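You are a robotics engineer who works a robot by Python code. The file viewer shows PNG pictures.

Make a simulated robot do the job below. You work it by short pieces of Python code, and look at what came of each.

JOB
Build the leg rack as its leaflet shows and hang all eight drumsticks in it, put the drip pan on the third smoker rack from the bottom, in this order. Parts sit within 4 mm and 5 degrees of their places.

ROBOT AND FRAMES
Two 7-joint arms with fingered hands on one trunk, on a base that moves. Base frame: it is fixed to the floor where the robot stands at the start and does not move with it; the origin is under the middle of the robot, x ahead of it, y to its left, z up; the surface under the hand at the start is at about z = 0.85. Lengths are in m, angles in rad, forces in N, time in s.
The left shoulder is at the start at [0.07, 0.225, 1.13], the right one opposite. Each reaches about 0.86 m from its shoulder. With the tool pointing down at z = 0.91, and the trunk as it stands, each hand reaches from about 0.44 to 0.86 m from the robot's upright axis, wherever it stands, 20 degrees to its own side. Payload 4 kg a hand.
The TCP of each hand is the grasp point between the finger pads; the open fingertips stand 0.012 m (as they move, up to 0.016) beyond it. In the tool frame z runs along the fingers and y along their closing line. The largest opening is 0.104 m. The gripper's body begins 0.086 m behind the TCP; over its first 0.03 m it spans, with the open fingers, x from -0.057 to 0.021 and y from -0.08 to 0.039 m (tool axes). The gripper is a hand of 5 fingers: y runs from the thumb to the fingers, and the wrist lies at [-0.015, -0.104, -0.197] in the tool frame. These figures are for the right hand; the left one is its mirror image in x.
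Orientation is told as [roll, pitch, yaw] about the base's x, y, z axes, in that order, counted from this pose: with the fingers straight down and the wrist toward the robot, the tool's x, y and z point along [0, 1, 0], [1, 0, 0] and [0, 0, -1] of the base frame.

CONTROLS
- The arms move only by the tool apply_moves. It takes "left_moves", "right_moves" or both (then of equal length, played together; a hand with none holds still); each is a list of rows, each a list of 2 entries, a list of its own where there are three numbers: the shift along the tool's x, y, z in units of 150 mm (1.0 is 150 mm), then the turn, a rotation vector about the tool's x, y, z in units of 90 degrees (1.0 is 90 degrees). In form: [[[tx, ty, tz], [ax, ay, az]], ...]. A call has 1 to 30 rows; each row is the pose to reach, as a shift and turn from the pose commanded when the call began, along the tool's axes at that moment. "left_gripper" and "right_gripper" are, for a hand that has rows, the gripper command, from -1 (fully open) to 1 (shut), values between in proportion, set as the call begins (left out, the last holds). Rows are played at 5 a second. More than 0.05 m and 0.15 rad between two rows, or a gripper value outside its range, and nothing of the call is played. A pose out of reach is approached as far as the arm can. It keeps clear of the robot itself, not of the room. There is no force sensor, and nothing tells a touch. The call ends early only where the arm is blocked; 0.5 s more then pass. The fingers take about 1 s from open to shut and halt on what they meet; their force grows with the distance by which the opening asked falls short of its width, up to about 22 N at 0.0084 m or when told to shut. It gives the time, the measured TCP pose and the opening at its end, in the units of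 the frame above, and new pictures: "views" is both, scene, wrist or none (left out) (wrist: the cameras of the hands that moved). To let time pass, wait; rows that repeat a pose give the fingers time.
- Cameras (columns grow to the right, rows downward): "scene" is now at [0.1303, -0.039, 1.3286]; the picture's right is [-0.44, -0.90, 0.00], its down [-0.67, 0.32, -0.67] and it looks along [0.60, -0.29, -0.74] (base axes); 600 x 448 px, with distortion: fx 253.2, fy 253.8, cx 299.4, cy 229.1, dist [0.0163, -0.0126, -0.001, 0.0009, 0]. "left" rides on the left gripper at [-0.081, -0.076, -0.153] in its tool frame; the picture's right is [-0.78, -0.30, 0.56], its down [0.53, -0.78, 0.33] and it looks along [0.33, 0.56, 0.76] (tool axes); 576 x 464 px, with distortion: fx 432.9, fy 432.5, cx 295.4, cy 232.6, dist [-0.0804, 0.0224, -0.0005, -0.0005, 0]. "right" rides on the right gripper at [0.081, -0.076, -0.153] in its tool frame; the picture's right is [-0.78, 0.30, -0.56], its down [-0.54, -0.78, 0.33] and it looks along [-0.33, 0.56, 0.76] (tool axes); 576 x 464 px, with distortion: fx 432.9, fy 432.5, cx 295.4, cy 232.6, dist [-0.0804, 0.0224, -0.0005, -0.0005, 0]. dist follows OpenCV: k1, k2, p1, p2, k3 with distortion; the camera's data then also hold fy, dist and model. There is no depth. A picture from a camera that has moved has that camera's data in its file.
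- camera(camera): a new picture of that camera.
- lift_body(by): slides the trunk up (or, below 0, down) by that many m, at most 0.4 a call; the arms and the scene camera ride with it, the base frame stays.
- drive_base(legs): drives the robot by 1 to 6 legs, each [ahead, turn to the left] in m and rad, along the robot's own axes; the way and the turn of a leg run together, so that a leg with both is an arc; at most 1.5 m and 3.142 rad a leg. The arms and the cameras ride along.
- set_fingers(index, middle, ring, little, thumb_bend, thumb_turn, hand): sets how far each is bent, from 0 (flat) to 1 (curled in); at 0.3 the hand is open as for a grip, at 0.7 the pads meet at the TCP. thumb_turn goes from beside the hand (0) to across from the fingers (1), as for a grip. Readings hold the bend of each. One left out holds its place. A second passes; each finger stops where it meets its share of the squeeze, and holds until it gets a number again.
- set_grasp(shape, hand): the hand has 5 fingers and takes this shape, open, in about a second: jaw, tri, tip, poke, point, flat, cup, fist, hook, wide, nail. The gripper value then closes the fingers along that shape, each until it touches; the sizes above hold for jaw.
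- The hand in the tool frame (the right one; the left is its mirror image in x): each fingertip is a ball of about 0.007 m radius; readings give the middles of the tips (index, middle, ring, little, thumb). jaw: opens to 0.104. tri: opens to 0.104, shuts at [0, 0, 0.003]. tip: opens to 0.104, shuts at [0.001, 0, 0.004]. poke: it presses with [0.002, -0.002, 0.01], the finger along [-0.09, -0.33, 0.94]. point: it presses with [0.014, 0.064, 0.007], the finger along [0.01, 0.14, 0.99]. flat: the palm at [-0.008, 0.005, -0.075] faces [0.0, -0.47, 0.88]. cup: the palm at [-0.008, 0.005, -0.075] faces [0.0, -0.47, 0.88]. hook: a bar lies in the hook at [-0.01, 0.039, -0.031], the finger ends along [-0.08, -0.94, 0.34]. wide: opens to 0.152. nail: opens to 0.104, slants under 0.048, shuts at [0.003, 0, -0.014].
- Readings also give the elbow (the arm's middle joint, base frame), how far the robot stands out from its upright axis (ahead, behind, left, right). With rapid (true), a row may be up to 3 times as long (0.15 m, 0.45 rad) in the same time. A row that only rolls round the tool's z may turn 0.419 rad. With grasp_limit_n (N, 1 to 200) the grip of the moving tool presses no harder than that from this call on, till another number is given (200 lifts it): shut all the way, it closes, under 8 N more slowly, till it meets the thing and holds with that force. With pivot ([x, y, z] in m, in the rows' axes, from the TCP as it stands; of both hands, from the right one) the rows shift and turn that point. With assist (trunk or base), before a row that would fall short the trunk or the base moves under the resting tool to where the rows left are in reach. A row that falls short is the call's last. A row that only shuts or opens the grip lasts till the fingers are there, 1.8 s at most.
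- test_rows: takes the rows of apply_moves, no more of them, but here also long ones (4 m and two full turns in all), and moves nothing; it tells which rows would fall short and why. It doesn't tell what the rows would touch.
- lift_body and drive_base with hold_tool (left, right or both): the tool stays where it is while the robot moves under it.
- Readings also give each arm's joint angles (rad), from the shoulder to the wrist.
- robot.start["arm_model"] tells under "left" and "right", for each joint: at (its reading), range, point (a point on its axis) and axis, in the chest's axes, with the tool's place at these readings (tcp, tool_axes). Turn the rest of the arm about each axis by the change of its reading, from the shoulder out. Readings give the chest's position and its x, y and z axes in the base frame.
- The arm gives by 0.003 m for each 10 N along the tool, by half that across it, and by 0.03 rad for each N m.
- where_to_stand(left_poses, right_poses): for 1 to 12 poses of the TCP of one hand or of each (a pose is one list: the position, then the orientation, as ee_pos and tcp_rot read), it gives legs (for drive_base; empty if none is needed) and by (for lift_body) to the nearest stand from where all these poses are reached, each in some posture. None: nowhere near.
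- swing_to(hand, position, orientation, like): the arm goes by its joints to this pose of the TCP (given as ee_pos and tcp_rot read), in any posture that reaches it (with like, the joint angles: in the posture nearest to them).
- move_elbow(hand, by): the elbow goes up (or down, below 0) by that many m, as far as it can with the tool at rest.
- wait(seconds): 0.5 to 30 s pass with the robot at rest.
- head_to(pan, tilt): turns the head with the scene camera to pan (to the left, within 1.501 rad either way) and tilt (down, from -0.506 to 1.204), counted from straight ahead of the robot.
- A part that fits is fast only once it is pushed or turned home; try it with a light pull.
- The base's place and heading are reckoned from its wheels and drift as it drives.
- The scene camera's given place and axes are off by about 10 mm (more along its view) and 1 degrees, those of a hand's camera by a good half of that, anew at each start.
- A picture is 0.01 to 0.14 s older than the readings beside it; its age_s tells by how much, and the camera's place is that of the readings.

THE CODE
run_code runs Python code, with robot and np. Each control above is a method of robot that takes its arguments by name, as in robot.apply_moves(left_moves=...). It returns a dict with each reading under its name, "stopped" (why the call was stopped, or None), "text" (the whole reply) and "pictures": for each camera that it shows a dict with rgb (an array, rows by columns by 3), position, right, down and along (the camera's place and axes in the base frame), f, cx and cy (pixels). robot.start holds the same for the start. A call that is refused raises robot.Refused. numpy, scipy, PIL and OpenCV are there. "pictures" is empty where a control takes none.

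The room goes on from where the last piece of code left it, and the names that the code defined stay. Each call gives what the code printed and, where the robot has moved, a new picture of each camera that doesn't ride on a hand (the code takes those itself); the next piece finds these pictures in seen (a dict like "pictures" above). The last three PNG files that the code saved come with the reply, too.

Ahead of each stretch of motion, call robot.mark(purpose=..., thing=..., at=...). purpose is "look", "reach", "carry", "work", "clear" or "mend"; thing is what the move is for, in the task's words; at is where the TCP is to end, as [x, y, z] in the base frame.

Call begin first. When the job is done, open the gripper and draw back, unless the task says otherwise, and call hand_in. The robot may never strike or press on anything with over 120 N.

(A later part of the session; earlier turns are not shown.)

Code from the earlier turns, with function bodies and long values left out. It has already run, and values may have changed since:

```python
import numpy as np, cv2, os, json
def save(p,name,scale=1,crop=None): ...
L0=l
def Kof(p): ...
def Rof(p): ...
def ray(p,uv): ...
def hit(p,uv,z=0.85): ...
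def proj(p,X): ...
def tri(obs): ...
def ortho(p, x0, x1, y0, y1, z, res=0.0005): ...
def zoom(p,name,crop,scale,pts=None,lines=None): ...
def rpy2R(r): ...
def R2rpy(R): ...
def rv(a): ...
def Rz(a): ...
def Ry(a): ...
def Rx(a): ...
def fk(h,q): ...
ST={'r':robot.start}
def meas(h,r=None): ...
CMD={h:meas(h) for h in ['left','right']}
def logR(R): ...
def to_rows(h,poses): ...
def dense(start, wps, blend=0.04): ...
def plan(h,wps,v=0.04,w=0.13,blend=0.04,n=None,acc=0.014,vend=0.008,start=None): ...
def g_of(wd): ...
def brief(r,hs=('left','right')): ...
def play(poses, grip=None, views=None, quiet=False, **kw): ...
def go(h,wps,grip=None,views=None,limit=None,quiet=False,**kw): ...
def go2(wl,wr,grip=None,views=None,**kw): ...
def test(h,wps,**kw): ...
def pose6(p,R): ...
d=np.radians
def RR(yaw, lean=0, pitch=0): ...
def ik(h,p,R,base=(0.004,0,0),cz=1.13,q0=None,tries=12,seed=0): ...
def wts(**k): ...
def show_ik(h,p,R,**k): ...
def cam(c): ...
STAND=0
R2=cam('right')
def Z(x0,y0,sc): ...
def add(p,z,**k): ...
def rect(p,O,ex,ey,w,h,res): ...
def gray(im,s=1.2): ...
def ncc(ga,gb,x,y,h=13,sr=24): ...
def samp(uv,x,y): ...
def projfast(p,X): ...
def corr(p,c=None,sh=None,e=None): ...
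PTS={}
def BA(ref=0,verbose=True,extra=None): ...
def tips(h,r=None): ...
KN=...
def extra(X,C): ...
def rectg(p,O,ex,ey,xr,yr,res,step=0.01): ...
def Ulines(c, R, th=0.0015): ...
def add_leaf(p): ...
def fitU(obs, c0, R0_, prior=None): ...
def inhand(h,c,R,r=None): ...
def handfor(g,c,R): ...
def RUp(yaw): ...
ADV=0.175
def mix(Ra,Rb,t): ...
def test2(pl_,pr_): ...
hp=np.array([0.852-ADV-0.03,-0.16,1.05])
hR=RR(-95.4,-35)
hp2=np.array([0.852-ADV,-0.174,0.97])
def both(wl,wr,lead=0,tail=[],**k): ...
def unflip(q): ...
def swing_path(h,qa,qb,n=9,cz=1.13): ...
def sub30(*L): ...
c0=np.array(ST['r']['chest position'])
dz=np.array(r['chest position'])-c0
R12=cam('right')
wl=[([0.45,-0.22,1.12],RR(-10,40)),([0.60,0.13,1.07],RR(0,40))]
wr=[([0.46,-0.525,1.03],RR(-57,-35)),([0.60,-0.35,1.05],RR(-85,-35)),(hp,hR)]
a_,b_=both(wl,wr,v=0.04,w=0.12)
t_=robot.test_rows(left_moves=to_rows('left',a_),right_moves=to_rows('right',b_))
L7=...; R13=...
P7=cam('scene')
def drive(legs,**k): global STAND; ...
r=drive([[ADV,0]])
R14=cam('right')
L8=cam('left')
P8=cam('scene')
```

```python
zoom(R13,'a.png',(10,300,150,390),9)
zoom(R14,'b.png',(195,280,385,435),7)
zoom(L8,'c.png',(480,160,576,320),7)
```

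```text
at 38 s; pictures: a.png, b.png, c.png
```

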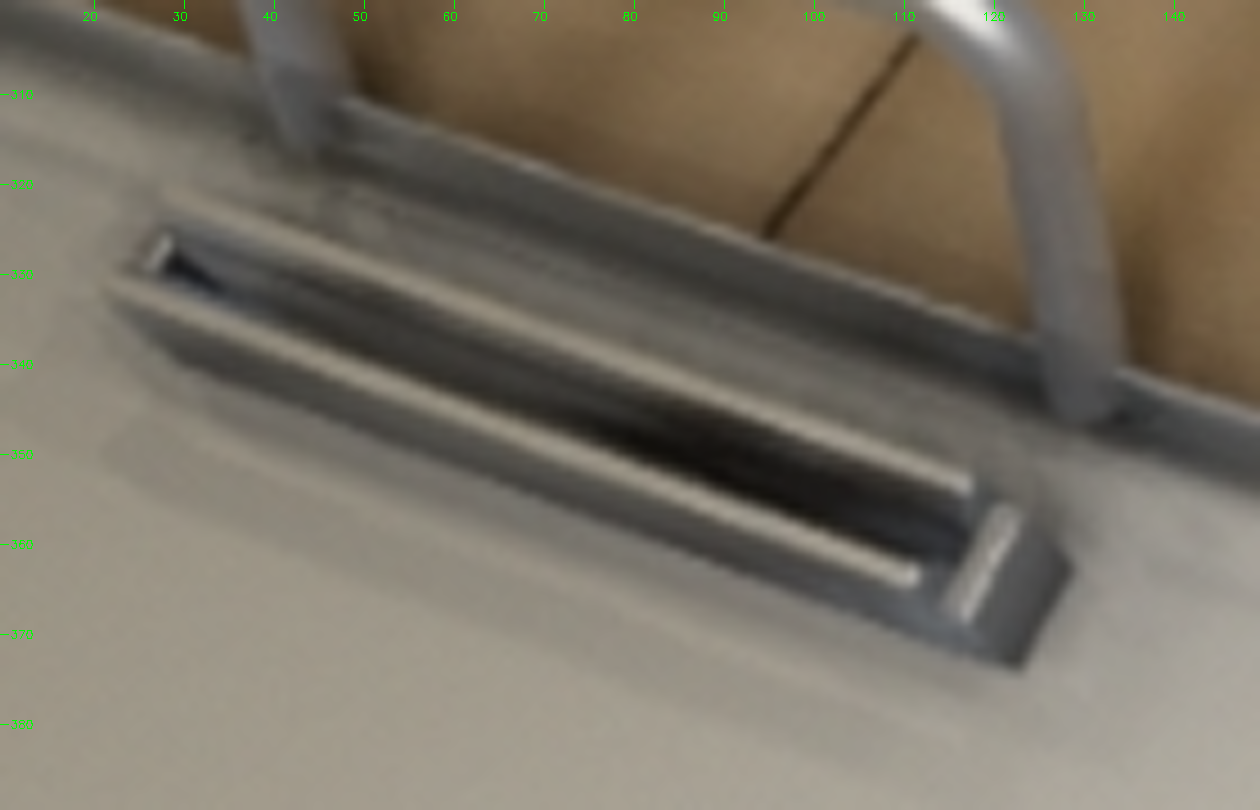

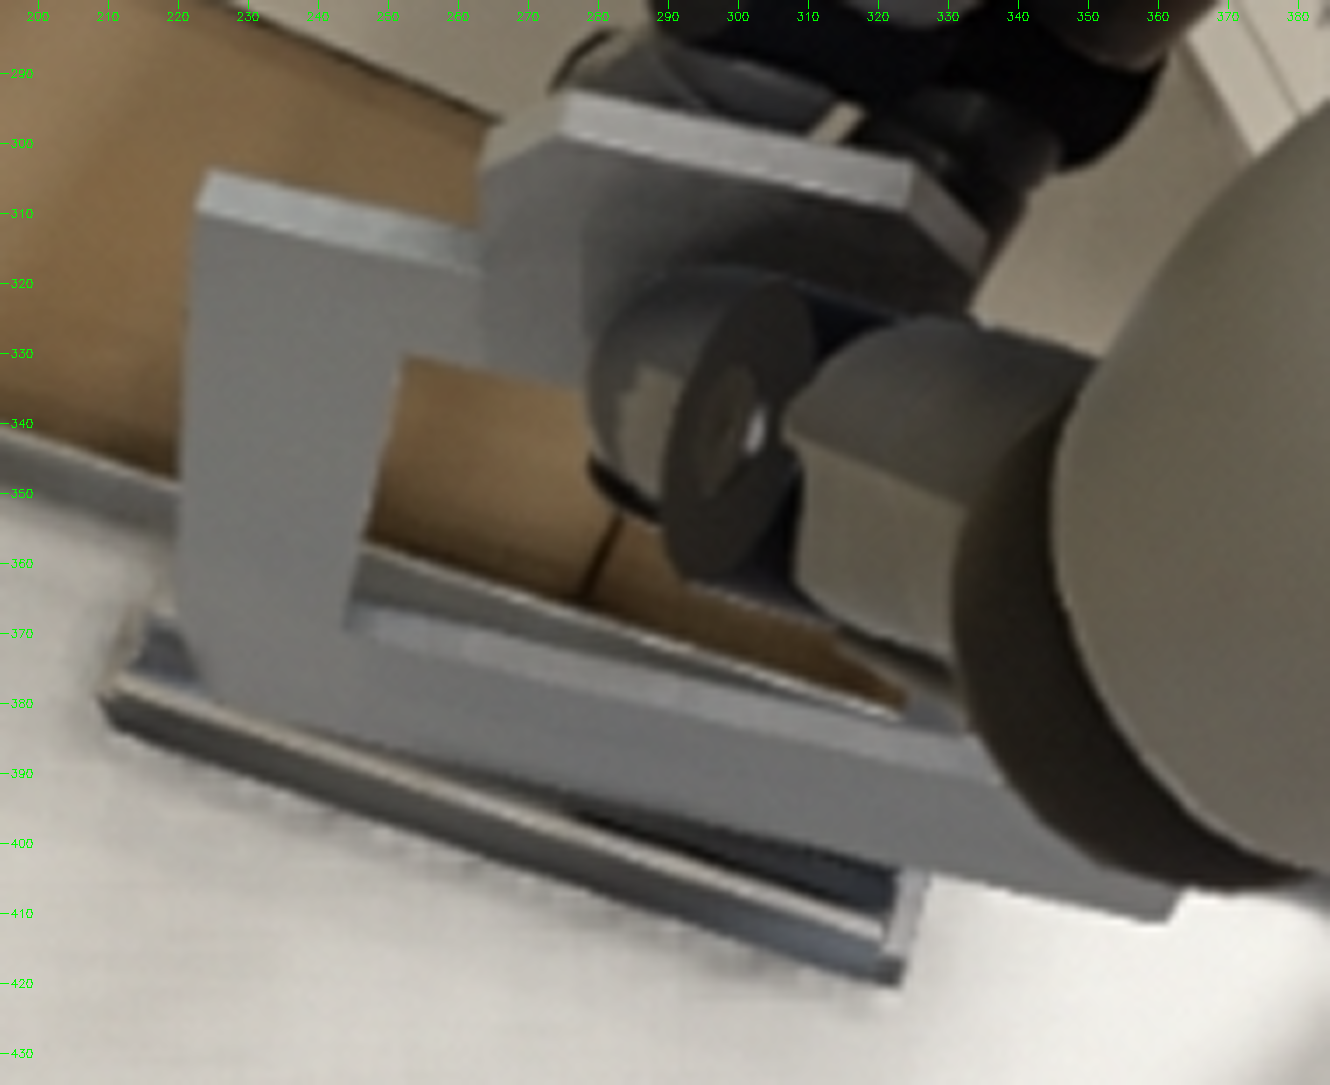

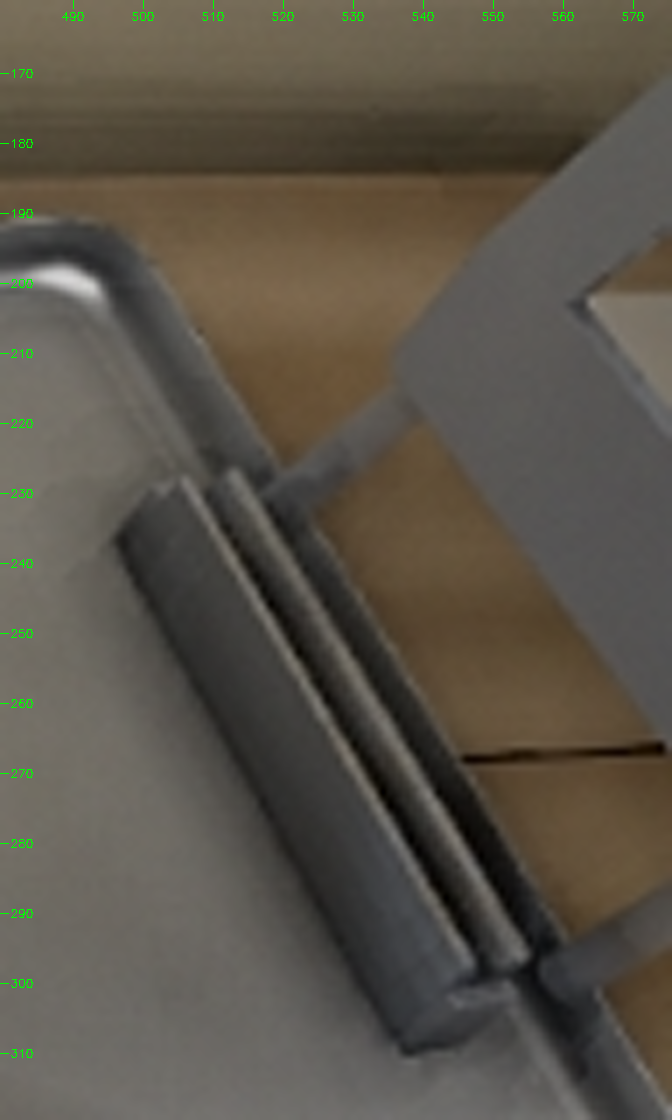

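```python
zoom(L7,'a.png',(410,95,520,205),9)
zoom(L7,'b.png',(170,110,260,210),9)
zoom(L8,'c.png',(190,270,380,435),6)
```

```text
at 38 s; pictures: a.png, b.png, c.png
```

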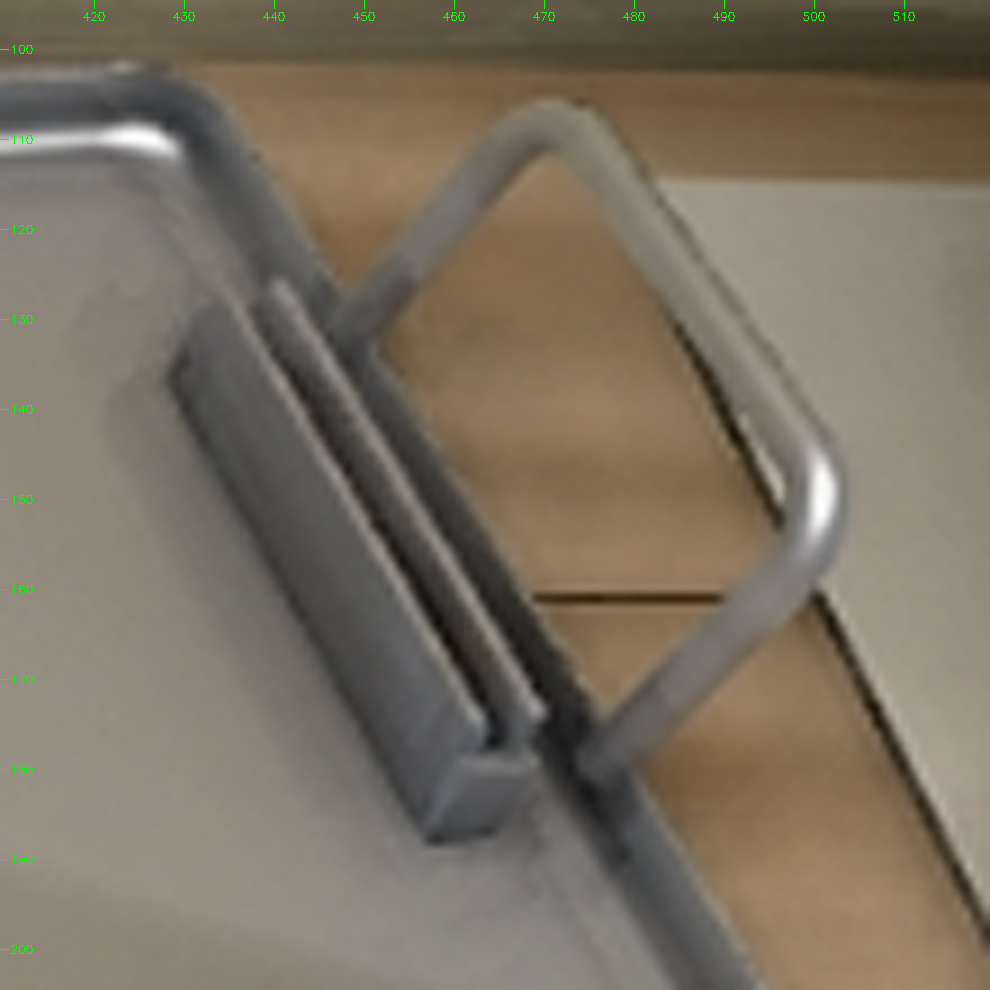

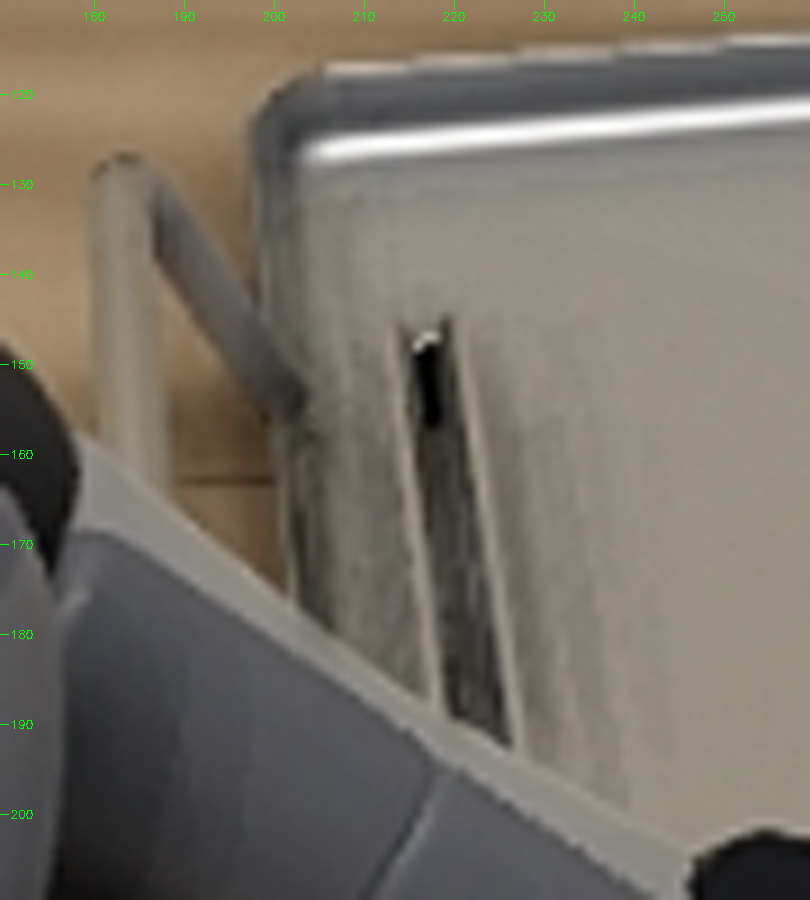

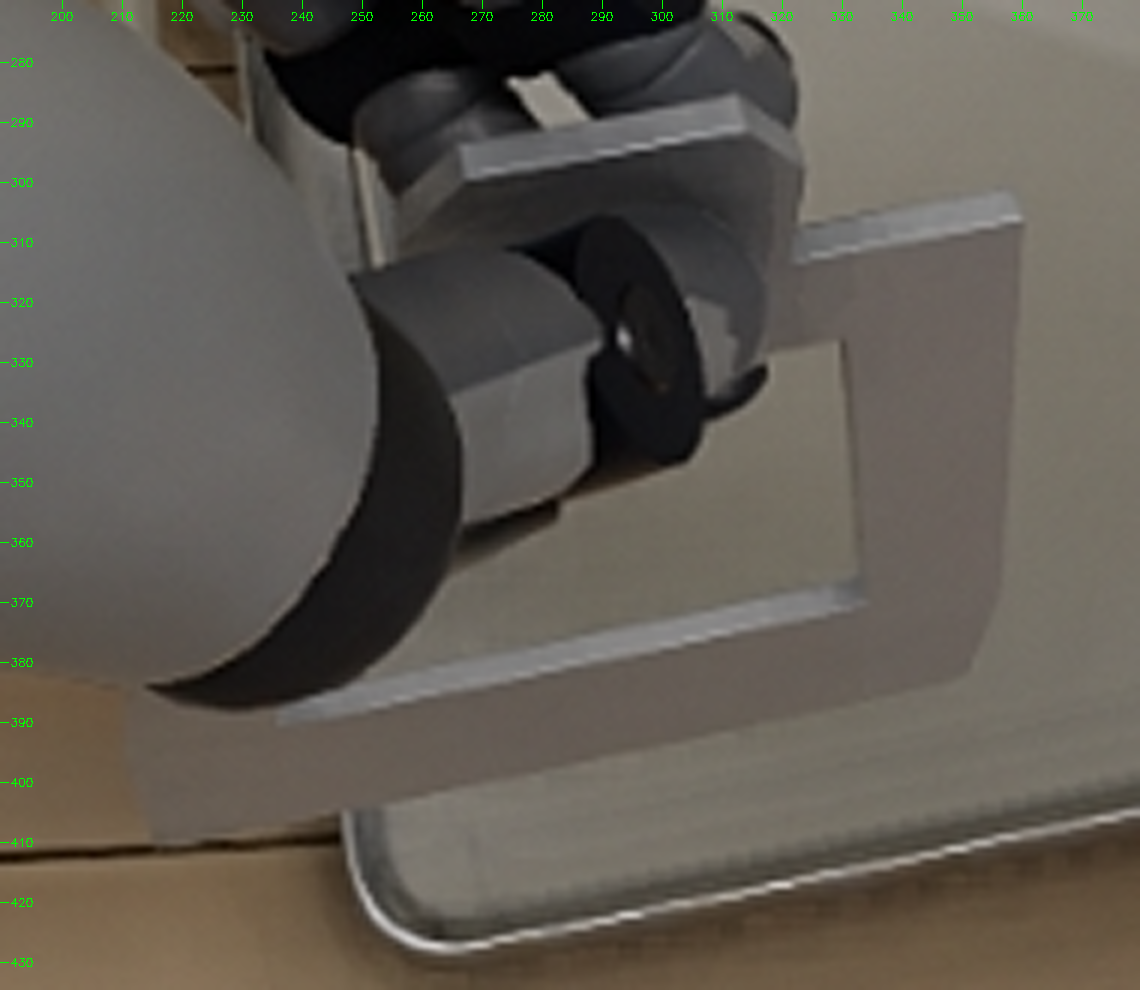

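```python
add(R13,Z(10,300,9),ri_n=(920,577),ro_n=(971,486),ri_f=(103,282),ro_f=(160,197),Sr_n=(984,562),sb_in=(1021,669))
add(R14,Z(195,280,7),ri_n=(884,933),ri_f=(104,680),sb_in=(899,988))
add(L8,Z(480,160,7),ri_n=(474,967),ro_n=(524,957),ri_f=(185,481),ro_f=(231,470),Sr_n=(480,996),sb_in=(406,1055))
add(L7,Z(410,95,9),ri_n=(481,726),ro_n=(539,714),ri_f=(232,300),ro_f=(280,282),Sr_n=(498,765),sb_in=(428,842))
add(L7,Z(170,110,9),lo_f=(393,322),li_f=(457,313)); add(L0,Z(280,80,7),lo_f=(366,315),li_f=(403,293)); add(R2,Z(0,0,5),li_f=(122,75))
print([add_leaf(p) for p in [R13,R14,P7,P8]])
def extra(X,C):
    o=[]
    for p,P,uv,sd in KN: o+=list((projfast(corr(p,C[p['name']]),P)-uv)/sd)
    for k in ['nl','sf','sn','fi1','n1','t2l','t2r','t3l','f2l']: o.append((X[k][2]-X['fl'][2])/0.0007)
    o.append((X['U_ls'][2]-X['N_ls'][2])/0.0005);o.append((X['U_ls'][2]-X['U_rs'][2])/0.0005);o.append((X['Sl_n'][2]-X['Sr_n'][2])/0.0005)
    for k in ['ro_n','ri_f','ro_f','lo_f','li_f']: o.append((X[k][2]-X['ri_n'][2])/0.0005)
    return o
out=BA(ref=1,extra=extra)
for k in ['ri_n','ro_n','ri_f','ro_f','Sr_n','sb_in','lo_f','li_f','Sl_n','fl','nl']: print(k,out[k][0],np.round(out[k][1]*1000,1))
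```

```text
[10, 1, 10, 9]
scene [-1.2  9.9 -9.8] [1.   0.18 0.75] sd [1.5 1.1 0.8] [0.11 0.11 0.08]
left [ 2.8  0.1 -4. ] [-0.32 -0.42  0.14] sd [0.6 0.7 0.9] [0.13 0.09 0.08]
right [-3.7 -1.   2.3] [ 0.16 -0.09 -0.25] sd [0.7 0.5 0.7] [0.08 0.1  0.08]
shift {0: array([-0.0016,  0.0015, -0.0018])}
right 22 rms 0.16 []
right 28 rms 0.22 []
scene 14 rms 0.24 []
scene 18 rms 0.15 []
right 10 rms 0.18 []
left 12 rms 0.15 []
right 16 rms 0.14 []
left 6 rms 0.17 []
left 8 rms 0.41 [('ri_f', array([-1., -1.]))]
left 3 rms 0.2 []
scene 11 rms 0.08 []
right 4 rms 0.47 []
scene 10 rms 0.1 []
scene 9 rms 0.07 []
ri_n [ 0.8004 -0.1652  0.8774] [0.6 0.7 1.1]
ro_n [ 0.7998 -0.1743  0.8775] [0.7 0.8 1.1]
ri_f [ 0.8909 -0.1738  0.8772] [0.8 0.7 1.1]
ro_f [ 0.8902 -0.183   0.8774] [0.8 0.8 1.1]
Sr_n [ 0.7983 -0.1694  0.8709] [0.7 0.7 1. ]
sb_in [ 0.7972 -0.164   0.8569] [0.6 0.7 1.3]
lo_f [0.9198 0.1192 0.8773] [1.6 0.9 1.2]
li_f [0.9192 0.1107 0.8773] [1.5 0.9 1.1]
Sl_n [0.8271 0.1255 0.871 ] [1.6 0.9 1.1]
fl [ 0.6551 -0.3284  0.8732] [1.  0.9 0.9]
nl [ 0.5573 -0.3067  0.873 ] [0.9 1.1 1.1]
at 38 s; pictures: none, as the robot has not moved
```

```python
SR=(PTS['ri_n']+PTS['ro_n']+PTS['ri_f']+PTS['ro_f'])/4; dv=(PTS['ri_f']+PTS['ro_f']-PTS['ri_n']-PTS['ro_n']); YAW=np.degrees(np.arctan2(dv[1],dv[0])); print(SR,YAW)
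za=Z(195,280,7);zb=Z(480,160,7); a=corr(R14);b=corr(L8)
obs=[(a,'ls',-1,za(196,214)),(a,'nl',-1,za(479,274)),(a,'tl',-1,za(562,133)),(a,'tr',-1,za(905,210)),(a,'wtl',-1,za(402,355)),(a,'wbl',-1,za(343,628)),(a,'br',-1,za(1166,922)),(a,'ls',1,za(210,168)),(a,'tl',1,za(570,89)),(a,'tr',1,za(913,160)),
     (b,'wbl',-1,zb(568,305)),(b,'bl',-1,zb(391,372))]
c,R=fitU(obs,np.array([0.82,-0.16,1.05]),RUp(-95))
print(c,R); print('corners',c+R@[-.045,0,-.109],c+R@[.045,0,-.109]); print('tips',np.round((tips('right')-c)@R*1000,1))
zoom(a,'a.png',(195,280,385,435),6,lines=Ulines(c,R)); zoom(b,'b.png',(480,160,576,320),6,lines=Ulines(c,R)[:2])
GR=inhand('right',c,R)
hp,hR=handfor(GR,SR+[0,0,0.109+0.006],RUp(YAW-90)); print(hp,np.degrees(R2rpy(hR)))
test('right',[(hp+[0,0,0.02],hR),(hp,hR),(hp-[0,0,0.03],hR)])
```

```text
[ 0.8453 -0.1741  0.8774] -5.488247228240008
res [-0.9 -0.5  0.8  0.2 -0.4  0.4  0.4 -0.1 -0.8 -1.5 -0.4  0.3 -0.1 -0.  -0.8  0.1  0.3  0.2  0.6  0.3  1.   1.5 -0.6  0.5]
[ 0.8194 -0.1611  1.0465] [[-0.9998 -0.0069 -0.0167]
 [ 0.0071 -0.9999 -0.0143]
 [-0.0166 -0.0144  0.9998]]
corners [ 0.8662 -0.1598  0.9383] [ 0.7762 -0.1592  0.9368]
tips [[-7.5  8.1  7.4]
 [ 6.3  7.1 -2.5]
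 [58.3 -7.2 45.3]
 [70.1 -9.8 42. ]
 [-1.5 -5.8  2.3]]
[ 0.8438 -0.1757  0.9976] [  34.2509   -0.9094 -100.6488]
right 5 rows: every row is in reach
right fingertips at the last pose, as now bent (base frame): [[0.854, -0.182, 0.97], [0.84, -0.18, 0.96], [0.79, -0.16, 1.008], [0.778, -0.156, 1.005], [0.848, -0.167, 0.966]]
at 38 s; pictures: scene, a.png, b.png
```

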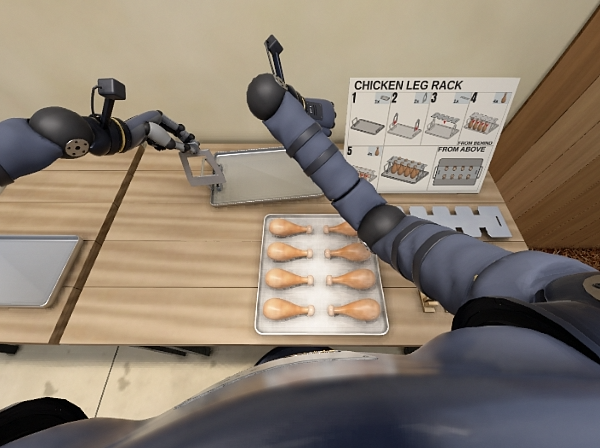

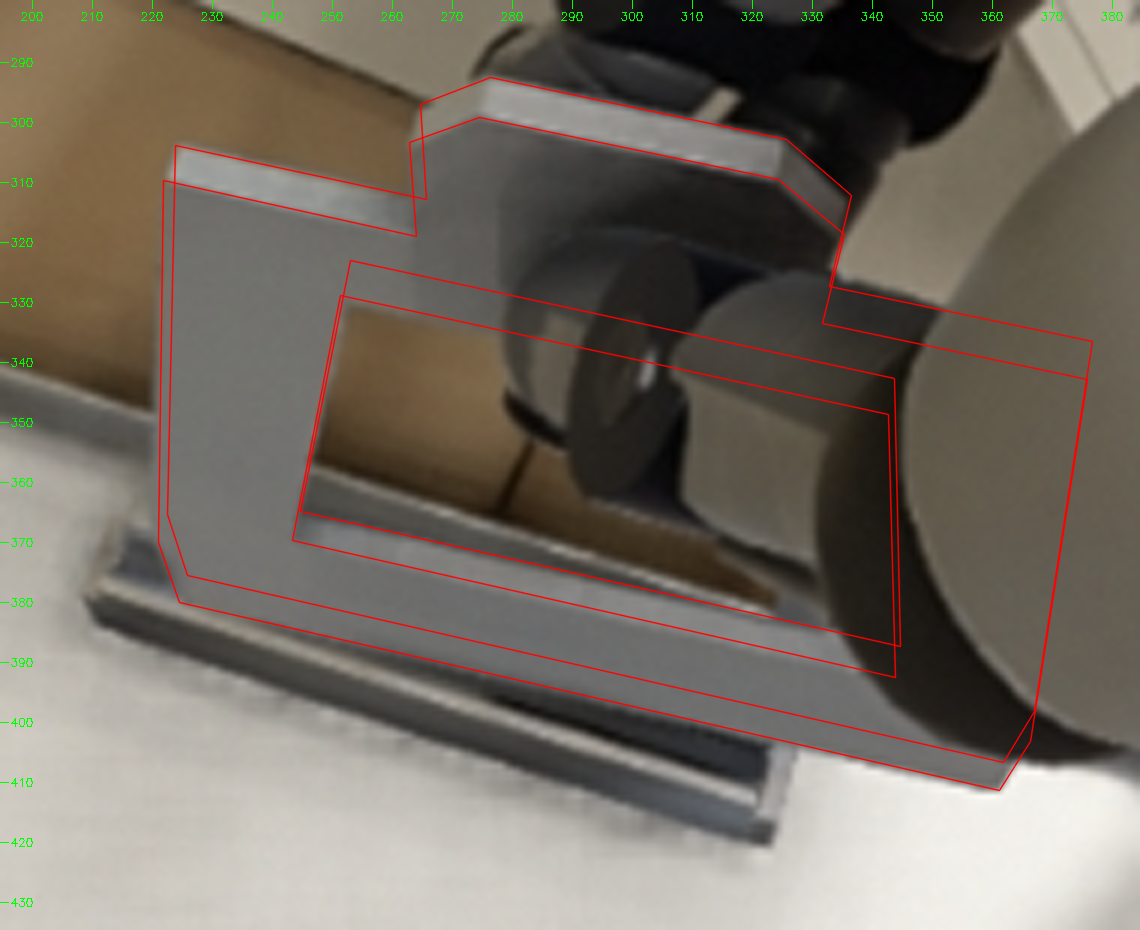

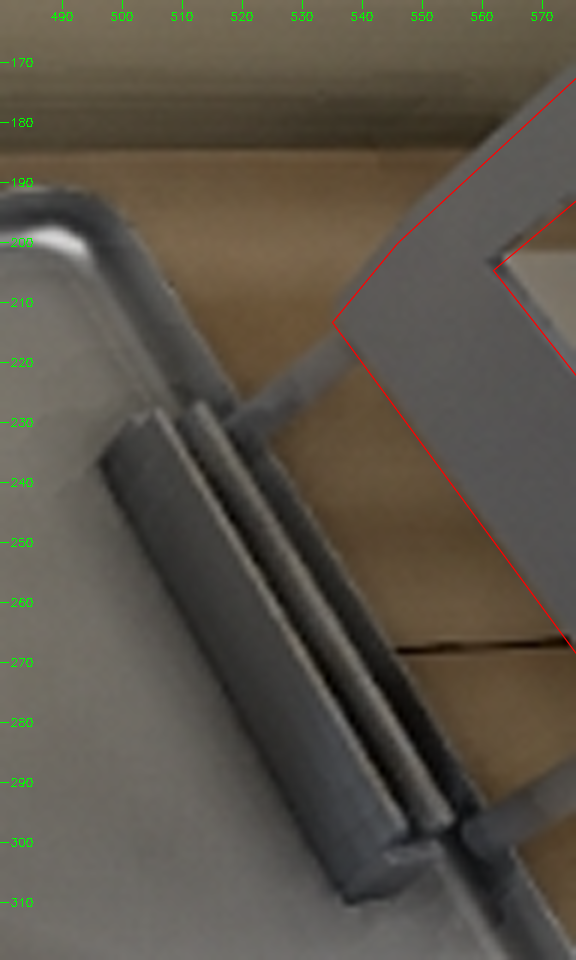

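```python
robot.mark(purpose='carry',thing='right upright into its socket',at=list(hp-[0,0,0.028]))
r=go('right',[(hp+[0,0,0.018],hR),(hp,hR)],v=0.02,blend=0.02,vend=0.005)
R15=cam('right'); L9=cam('left')
def held(h,g): p,R=meas(h); return p+R@g[0],R@g[1]
c,R=held('right',GR)
def sock(S,yaw):
    e=np.array([np.cos(d(yaw)),np.sin(d(yaw)),0]); n=np.array([-e[1],e[0],0])
    return [np.array([S-0.0455*e+s*0.0045*n,S+0.0455*e+s*0.0045*n]) for s in (-1,1)]
zoom(corr(R15),'a.png',(195,280,385,435),7,lines=Ulines(c,R)[:2]+sock(SR,YAW)); zoom(corr(L9),'b.png',(480,170,576,320),7,lines=Ulines(c,R)[:2]+sock(SR,YAW))
```

```text
t 39.8 stopped None chest [0.1732, -0.0001, 1.2811] base [0.1735, -0.0026, -0.003]
  right [ 0.8452 -0.1751  0.9983] err mm [1.4 0.6 0.7] deg [-0.1  0.1 -0. ] w 0.0001 q [0.815, -0.012, -0.607, 1.218, -0.469, -1.902, 2.244] elbow [0.4938, -0.2096, 1.0656]
at 40 s; pictures: scene, a.png, b.png
```

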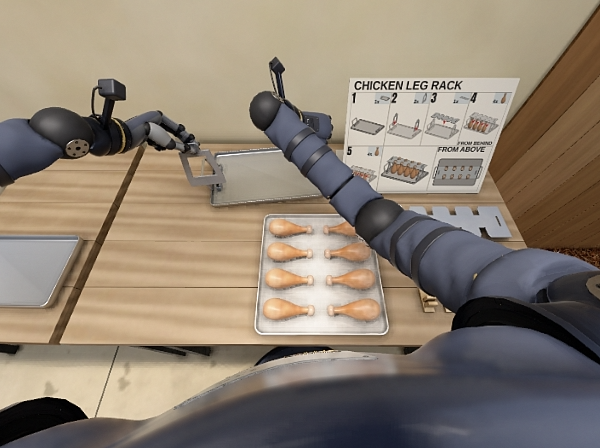

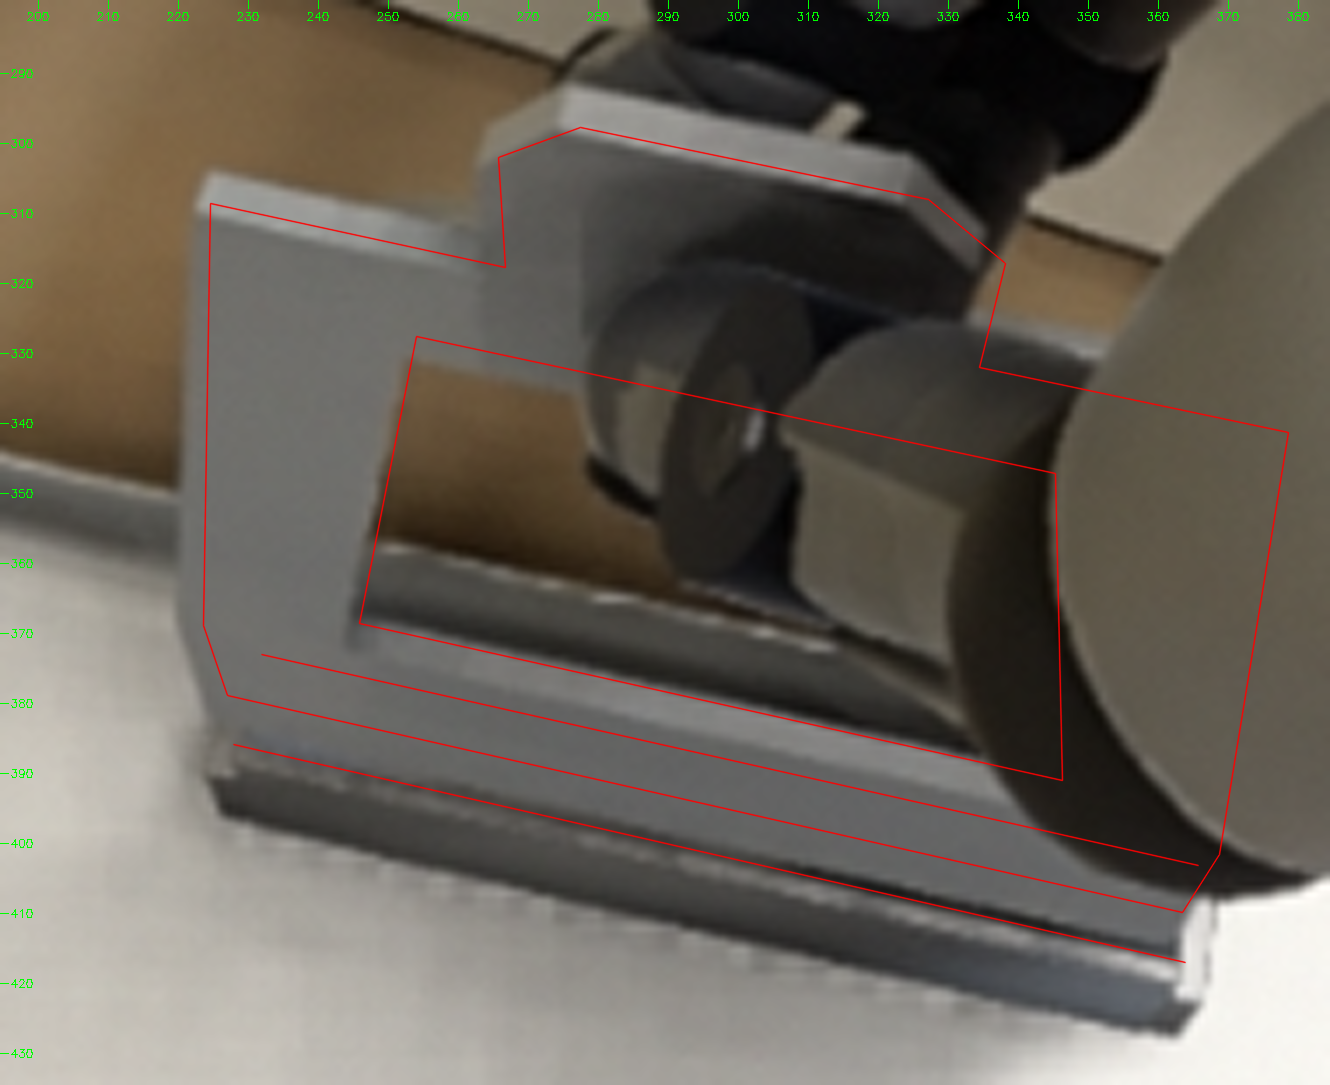

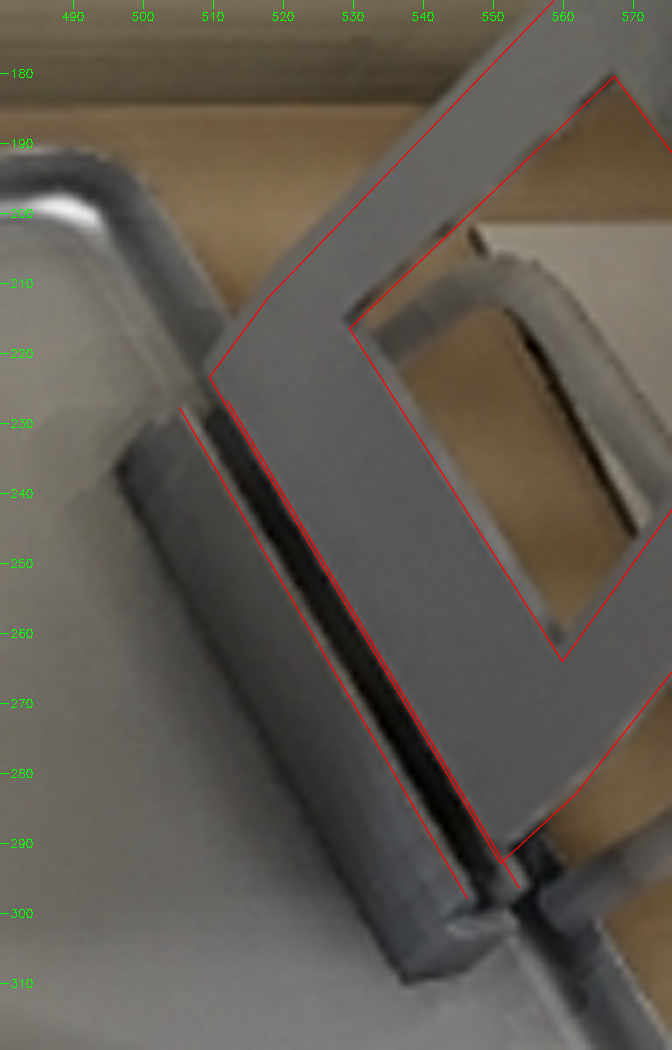

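```python
za=Z(195,280,7);zb=Z(480,170,7); a=corr(R15);b=corr(L9)
obs=[(a,'ls',-1,za(196,214)),(a,'nl',-1,za(479,274)),(a,'tl',-1,za(558,128)),(a,'tr',-1,za(903,205)),(a,'wtl',-1,za(406,359)),(a,'wbl',-1,za(346,650)),(a,'br',-1,za(1178,957)),
     (b,'wbl',-1,zb(343,316)),(b,'bl',-1,zb(205,374)),(b,'br',-1,zb(494,858)),(b,'wbr',-1,zb(558,652))]
c,R=fitU(obs,c,R)
RS=RUp(YAW-90)
print('corners in socket frame',np.round(1000*RS.T@(c+R@[-.045,0,-.109]-SR),1),np.round(1000*RS.T@(c+R@[.045,0,-.109]-SR),1),'top',np.round(1000*RS.T@(c-SR),1))
print('rail seen vs model', np.round(1000*RS.T@(hit(a,za(1177,972),SR[2])-PTS['ri_n']),1), np.round(1000*RS.T@(hit(a,za(222,753),SR[2])-PTS['ri_f']),1))
```

```text
res [-1.3 -0.5  0.8  0.5 -0.2  0.4  1.1  0.2 -1.2 -1.4  0.3 -0.2  1.2 -0.6 -0.4  0.7 -0.8 -0.2 -0.7  0.2 -0.8  0.3]
corners in socket frame [-45.8  -3.8   9. ] [44.2 -4.8 10. ] top [ -1.9  -3.  118.4]
rail seen vs model [-0.7 -1.  -0. ] [-0.9 -0.9  0.2]
at 40 s; pictures: none, as the robot has not moved
```

```python
p,Rh=CMD['right']
r=go('right',[(p+RS@[0.0003,0.0034,-0.007],Rh)],v=0.004,vend=0.003)
R16=cam('right'); L10=cam('left')
zoom(corr(R16),'a.png',(205,340,385,435),7); zoom(corr(L10),'b.png',(480,200,576,320),8)
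```

```text
t 40.5 stopped None chest [0.1735, -0.0, 1.281] base [0.1735, -0.0026, -0.003]
  right [ 0.8459 -0.1775  0.9913] err mm [2.7 1.5 0.7] deg [ 0.   0.2 -0. ] w 0.0001 q [0.801, -0.007, -0.604, 1.216, -0.471, -1.888, 2.251] elbow [0.488, -0.2122, 1.0657]
at 41 s; pictures: scene, a.png, b.png
```

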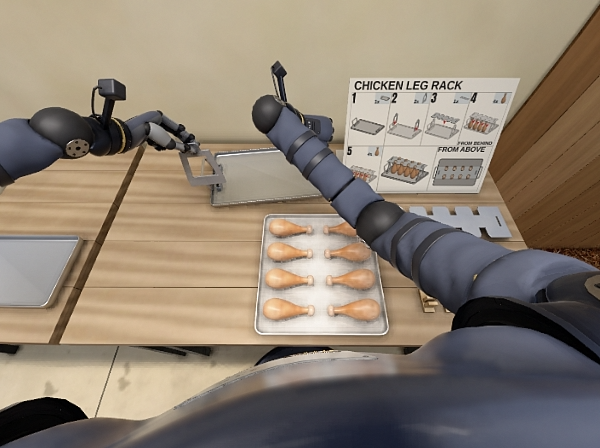

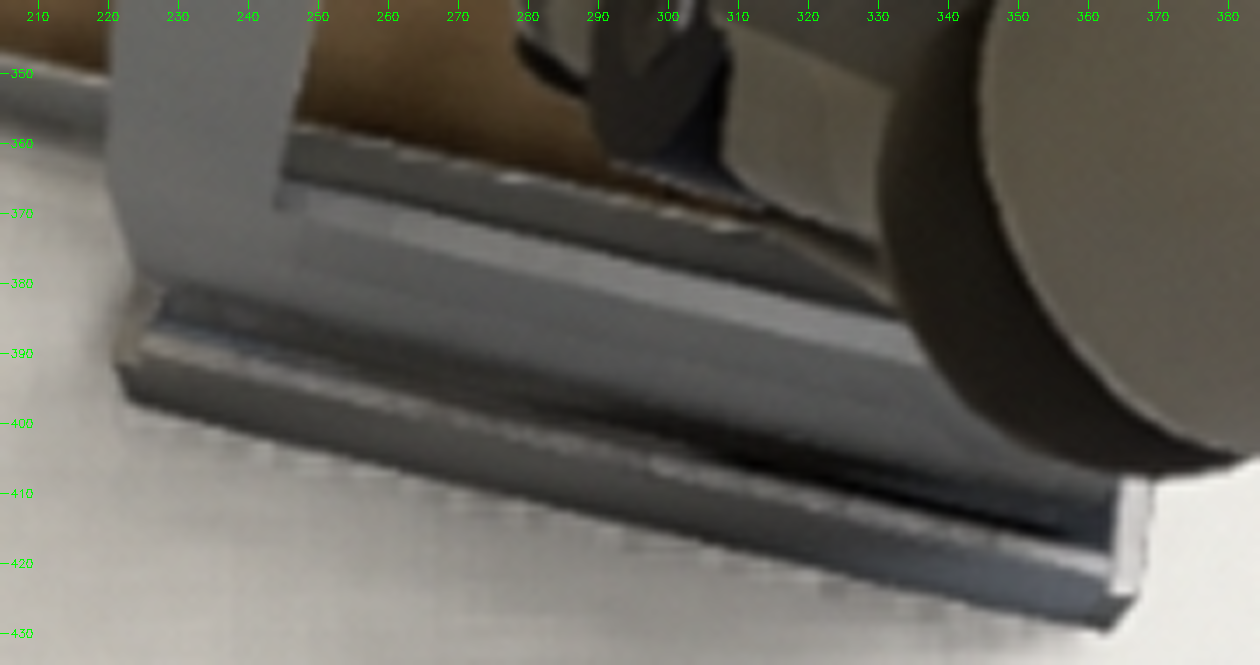

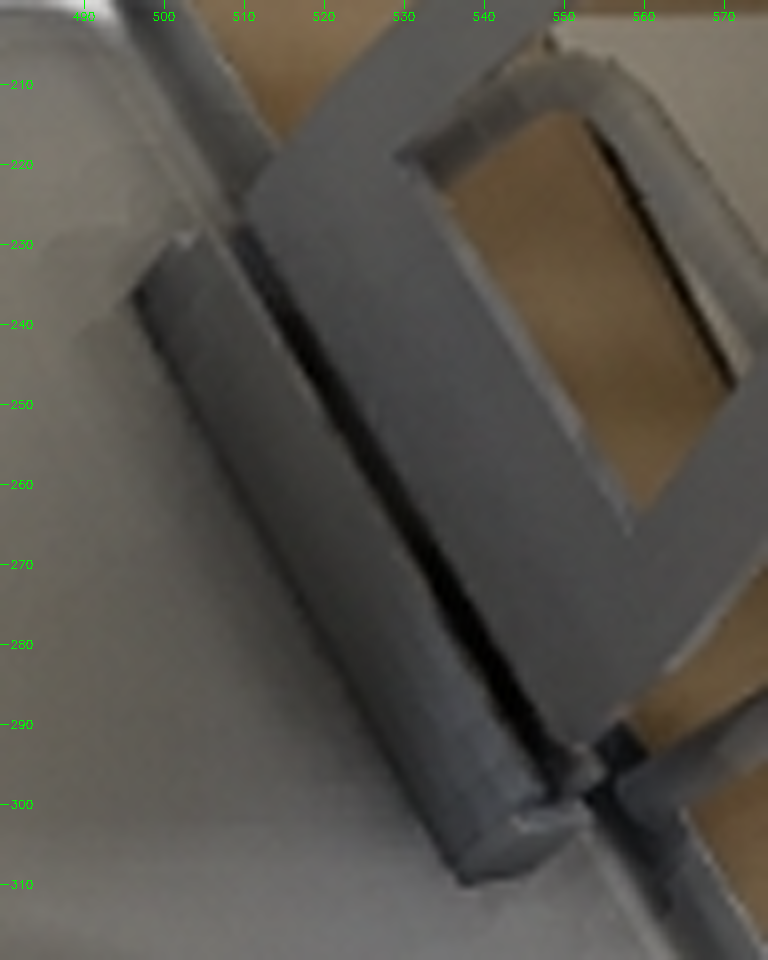

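```python
R17=cam('right'); L11=cam('left')
c,R=held('right',GR); print(np.round(1000*RS.T@(c+R@[0,0,-.109]-SR),1))
zoom(corr(R17),'a.png',(205,340,385,435),7); zoom(corr(L11),'b.png',(480,200,576,320),8)
```

```text
[-1.9  1.6 -0.3]
at 41 s; pictures: a.png, b.png
```

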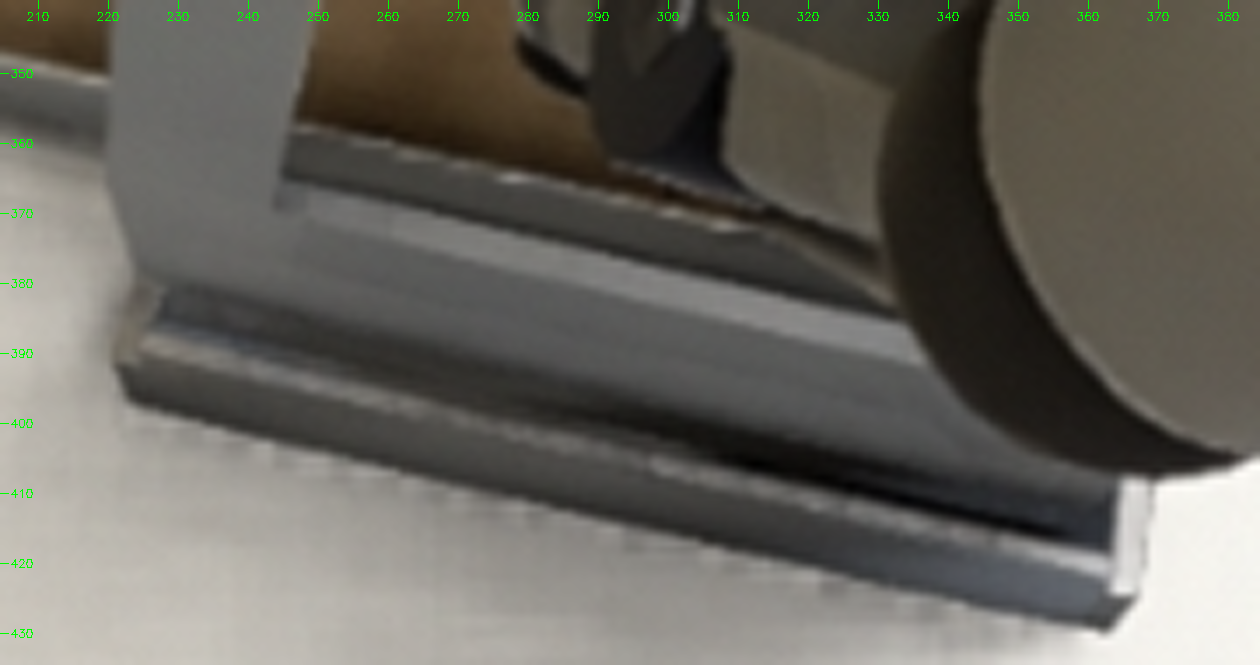

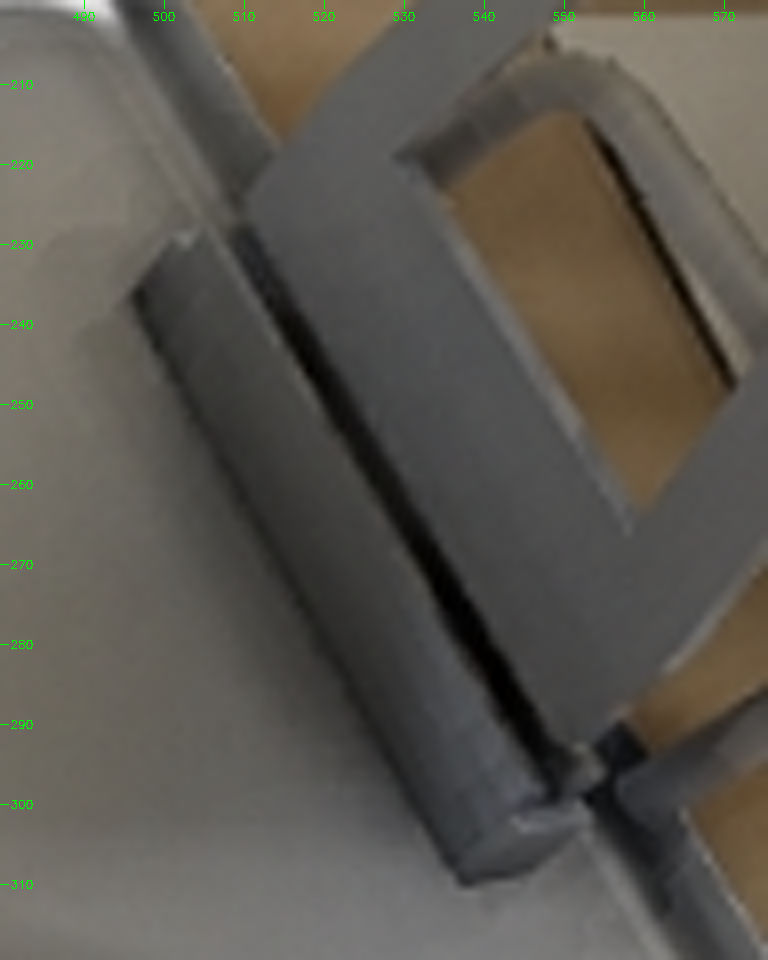

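```python
p,Rh=CMD['right']; p1=p+RS@[0.0013,-0.0022,0]
r=play({'right':[(p1,Rh),(p1-[0,0,0.002],Rh),(p1-[0,0,0.005],Rh),(p1-[0,0,0.009],Rh),(p1-[0,0,0.012],Rh)]})
R18=cam('right'); L12=cam('left'); print(r['right_fingertips'])
c,R=held('right',GR); print(np.round(1000*RS.T@(c+R@[0,0,-.109]-SR),1))
zoom(corr(R18),'a.png',(195,280,385,435),6,lines=Ulines(c,R)[:2]); zoom(corr(L12),'b.png',(480,170,576,320),7,lines=Ulines(c,R)[:2])
```

```text
t 42.0 stopped None chest [0.1734, -0.0001, 1.281] base [0.1735, -0.0026, -0.003]
  right [ 0.8425 -0.1757  0.9796] err mm [0.4 1.  1. ] deg [ 0.  0. -0.] w 0.0001 q [0.784, -0.012, -0.607, 1.206, -0.478, -1.871, 2.269] elbow [0.4848, -0.2086, 1.0576]
[[0.0089, 0.0056, 0.0036], [-0.0081, 0.0057, 0.004], [-0.025, -0.0032, -0.0655], [-0.0368, -0.0047, -0.0696], [0.0002, -0.0078, 0.0035]]
[  1.4   0.2 -12. ]
at 42 s; pictures: scene, a.png, b.png
```

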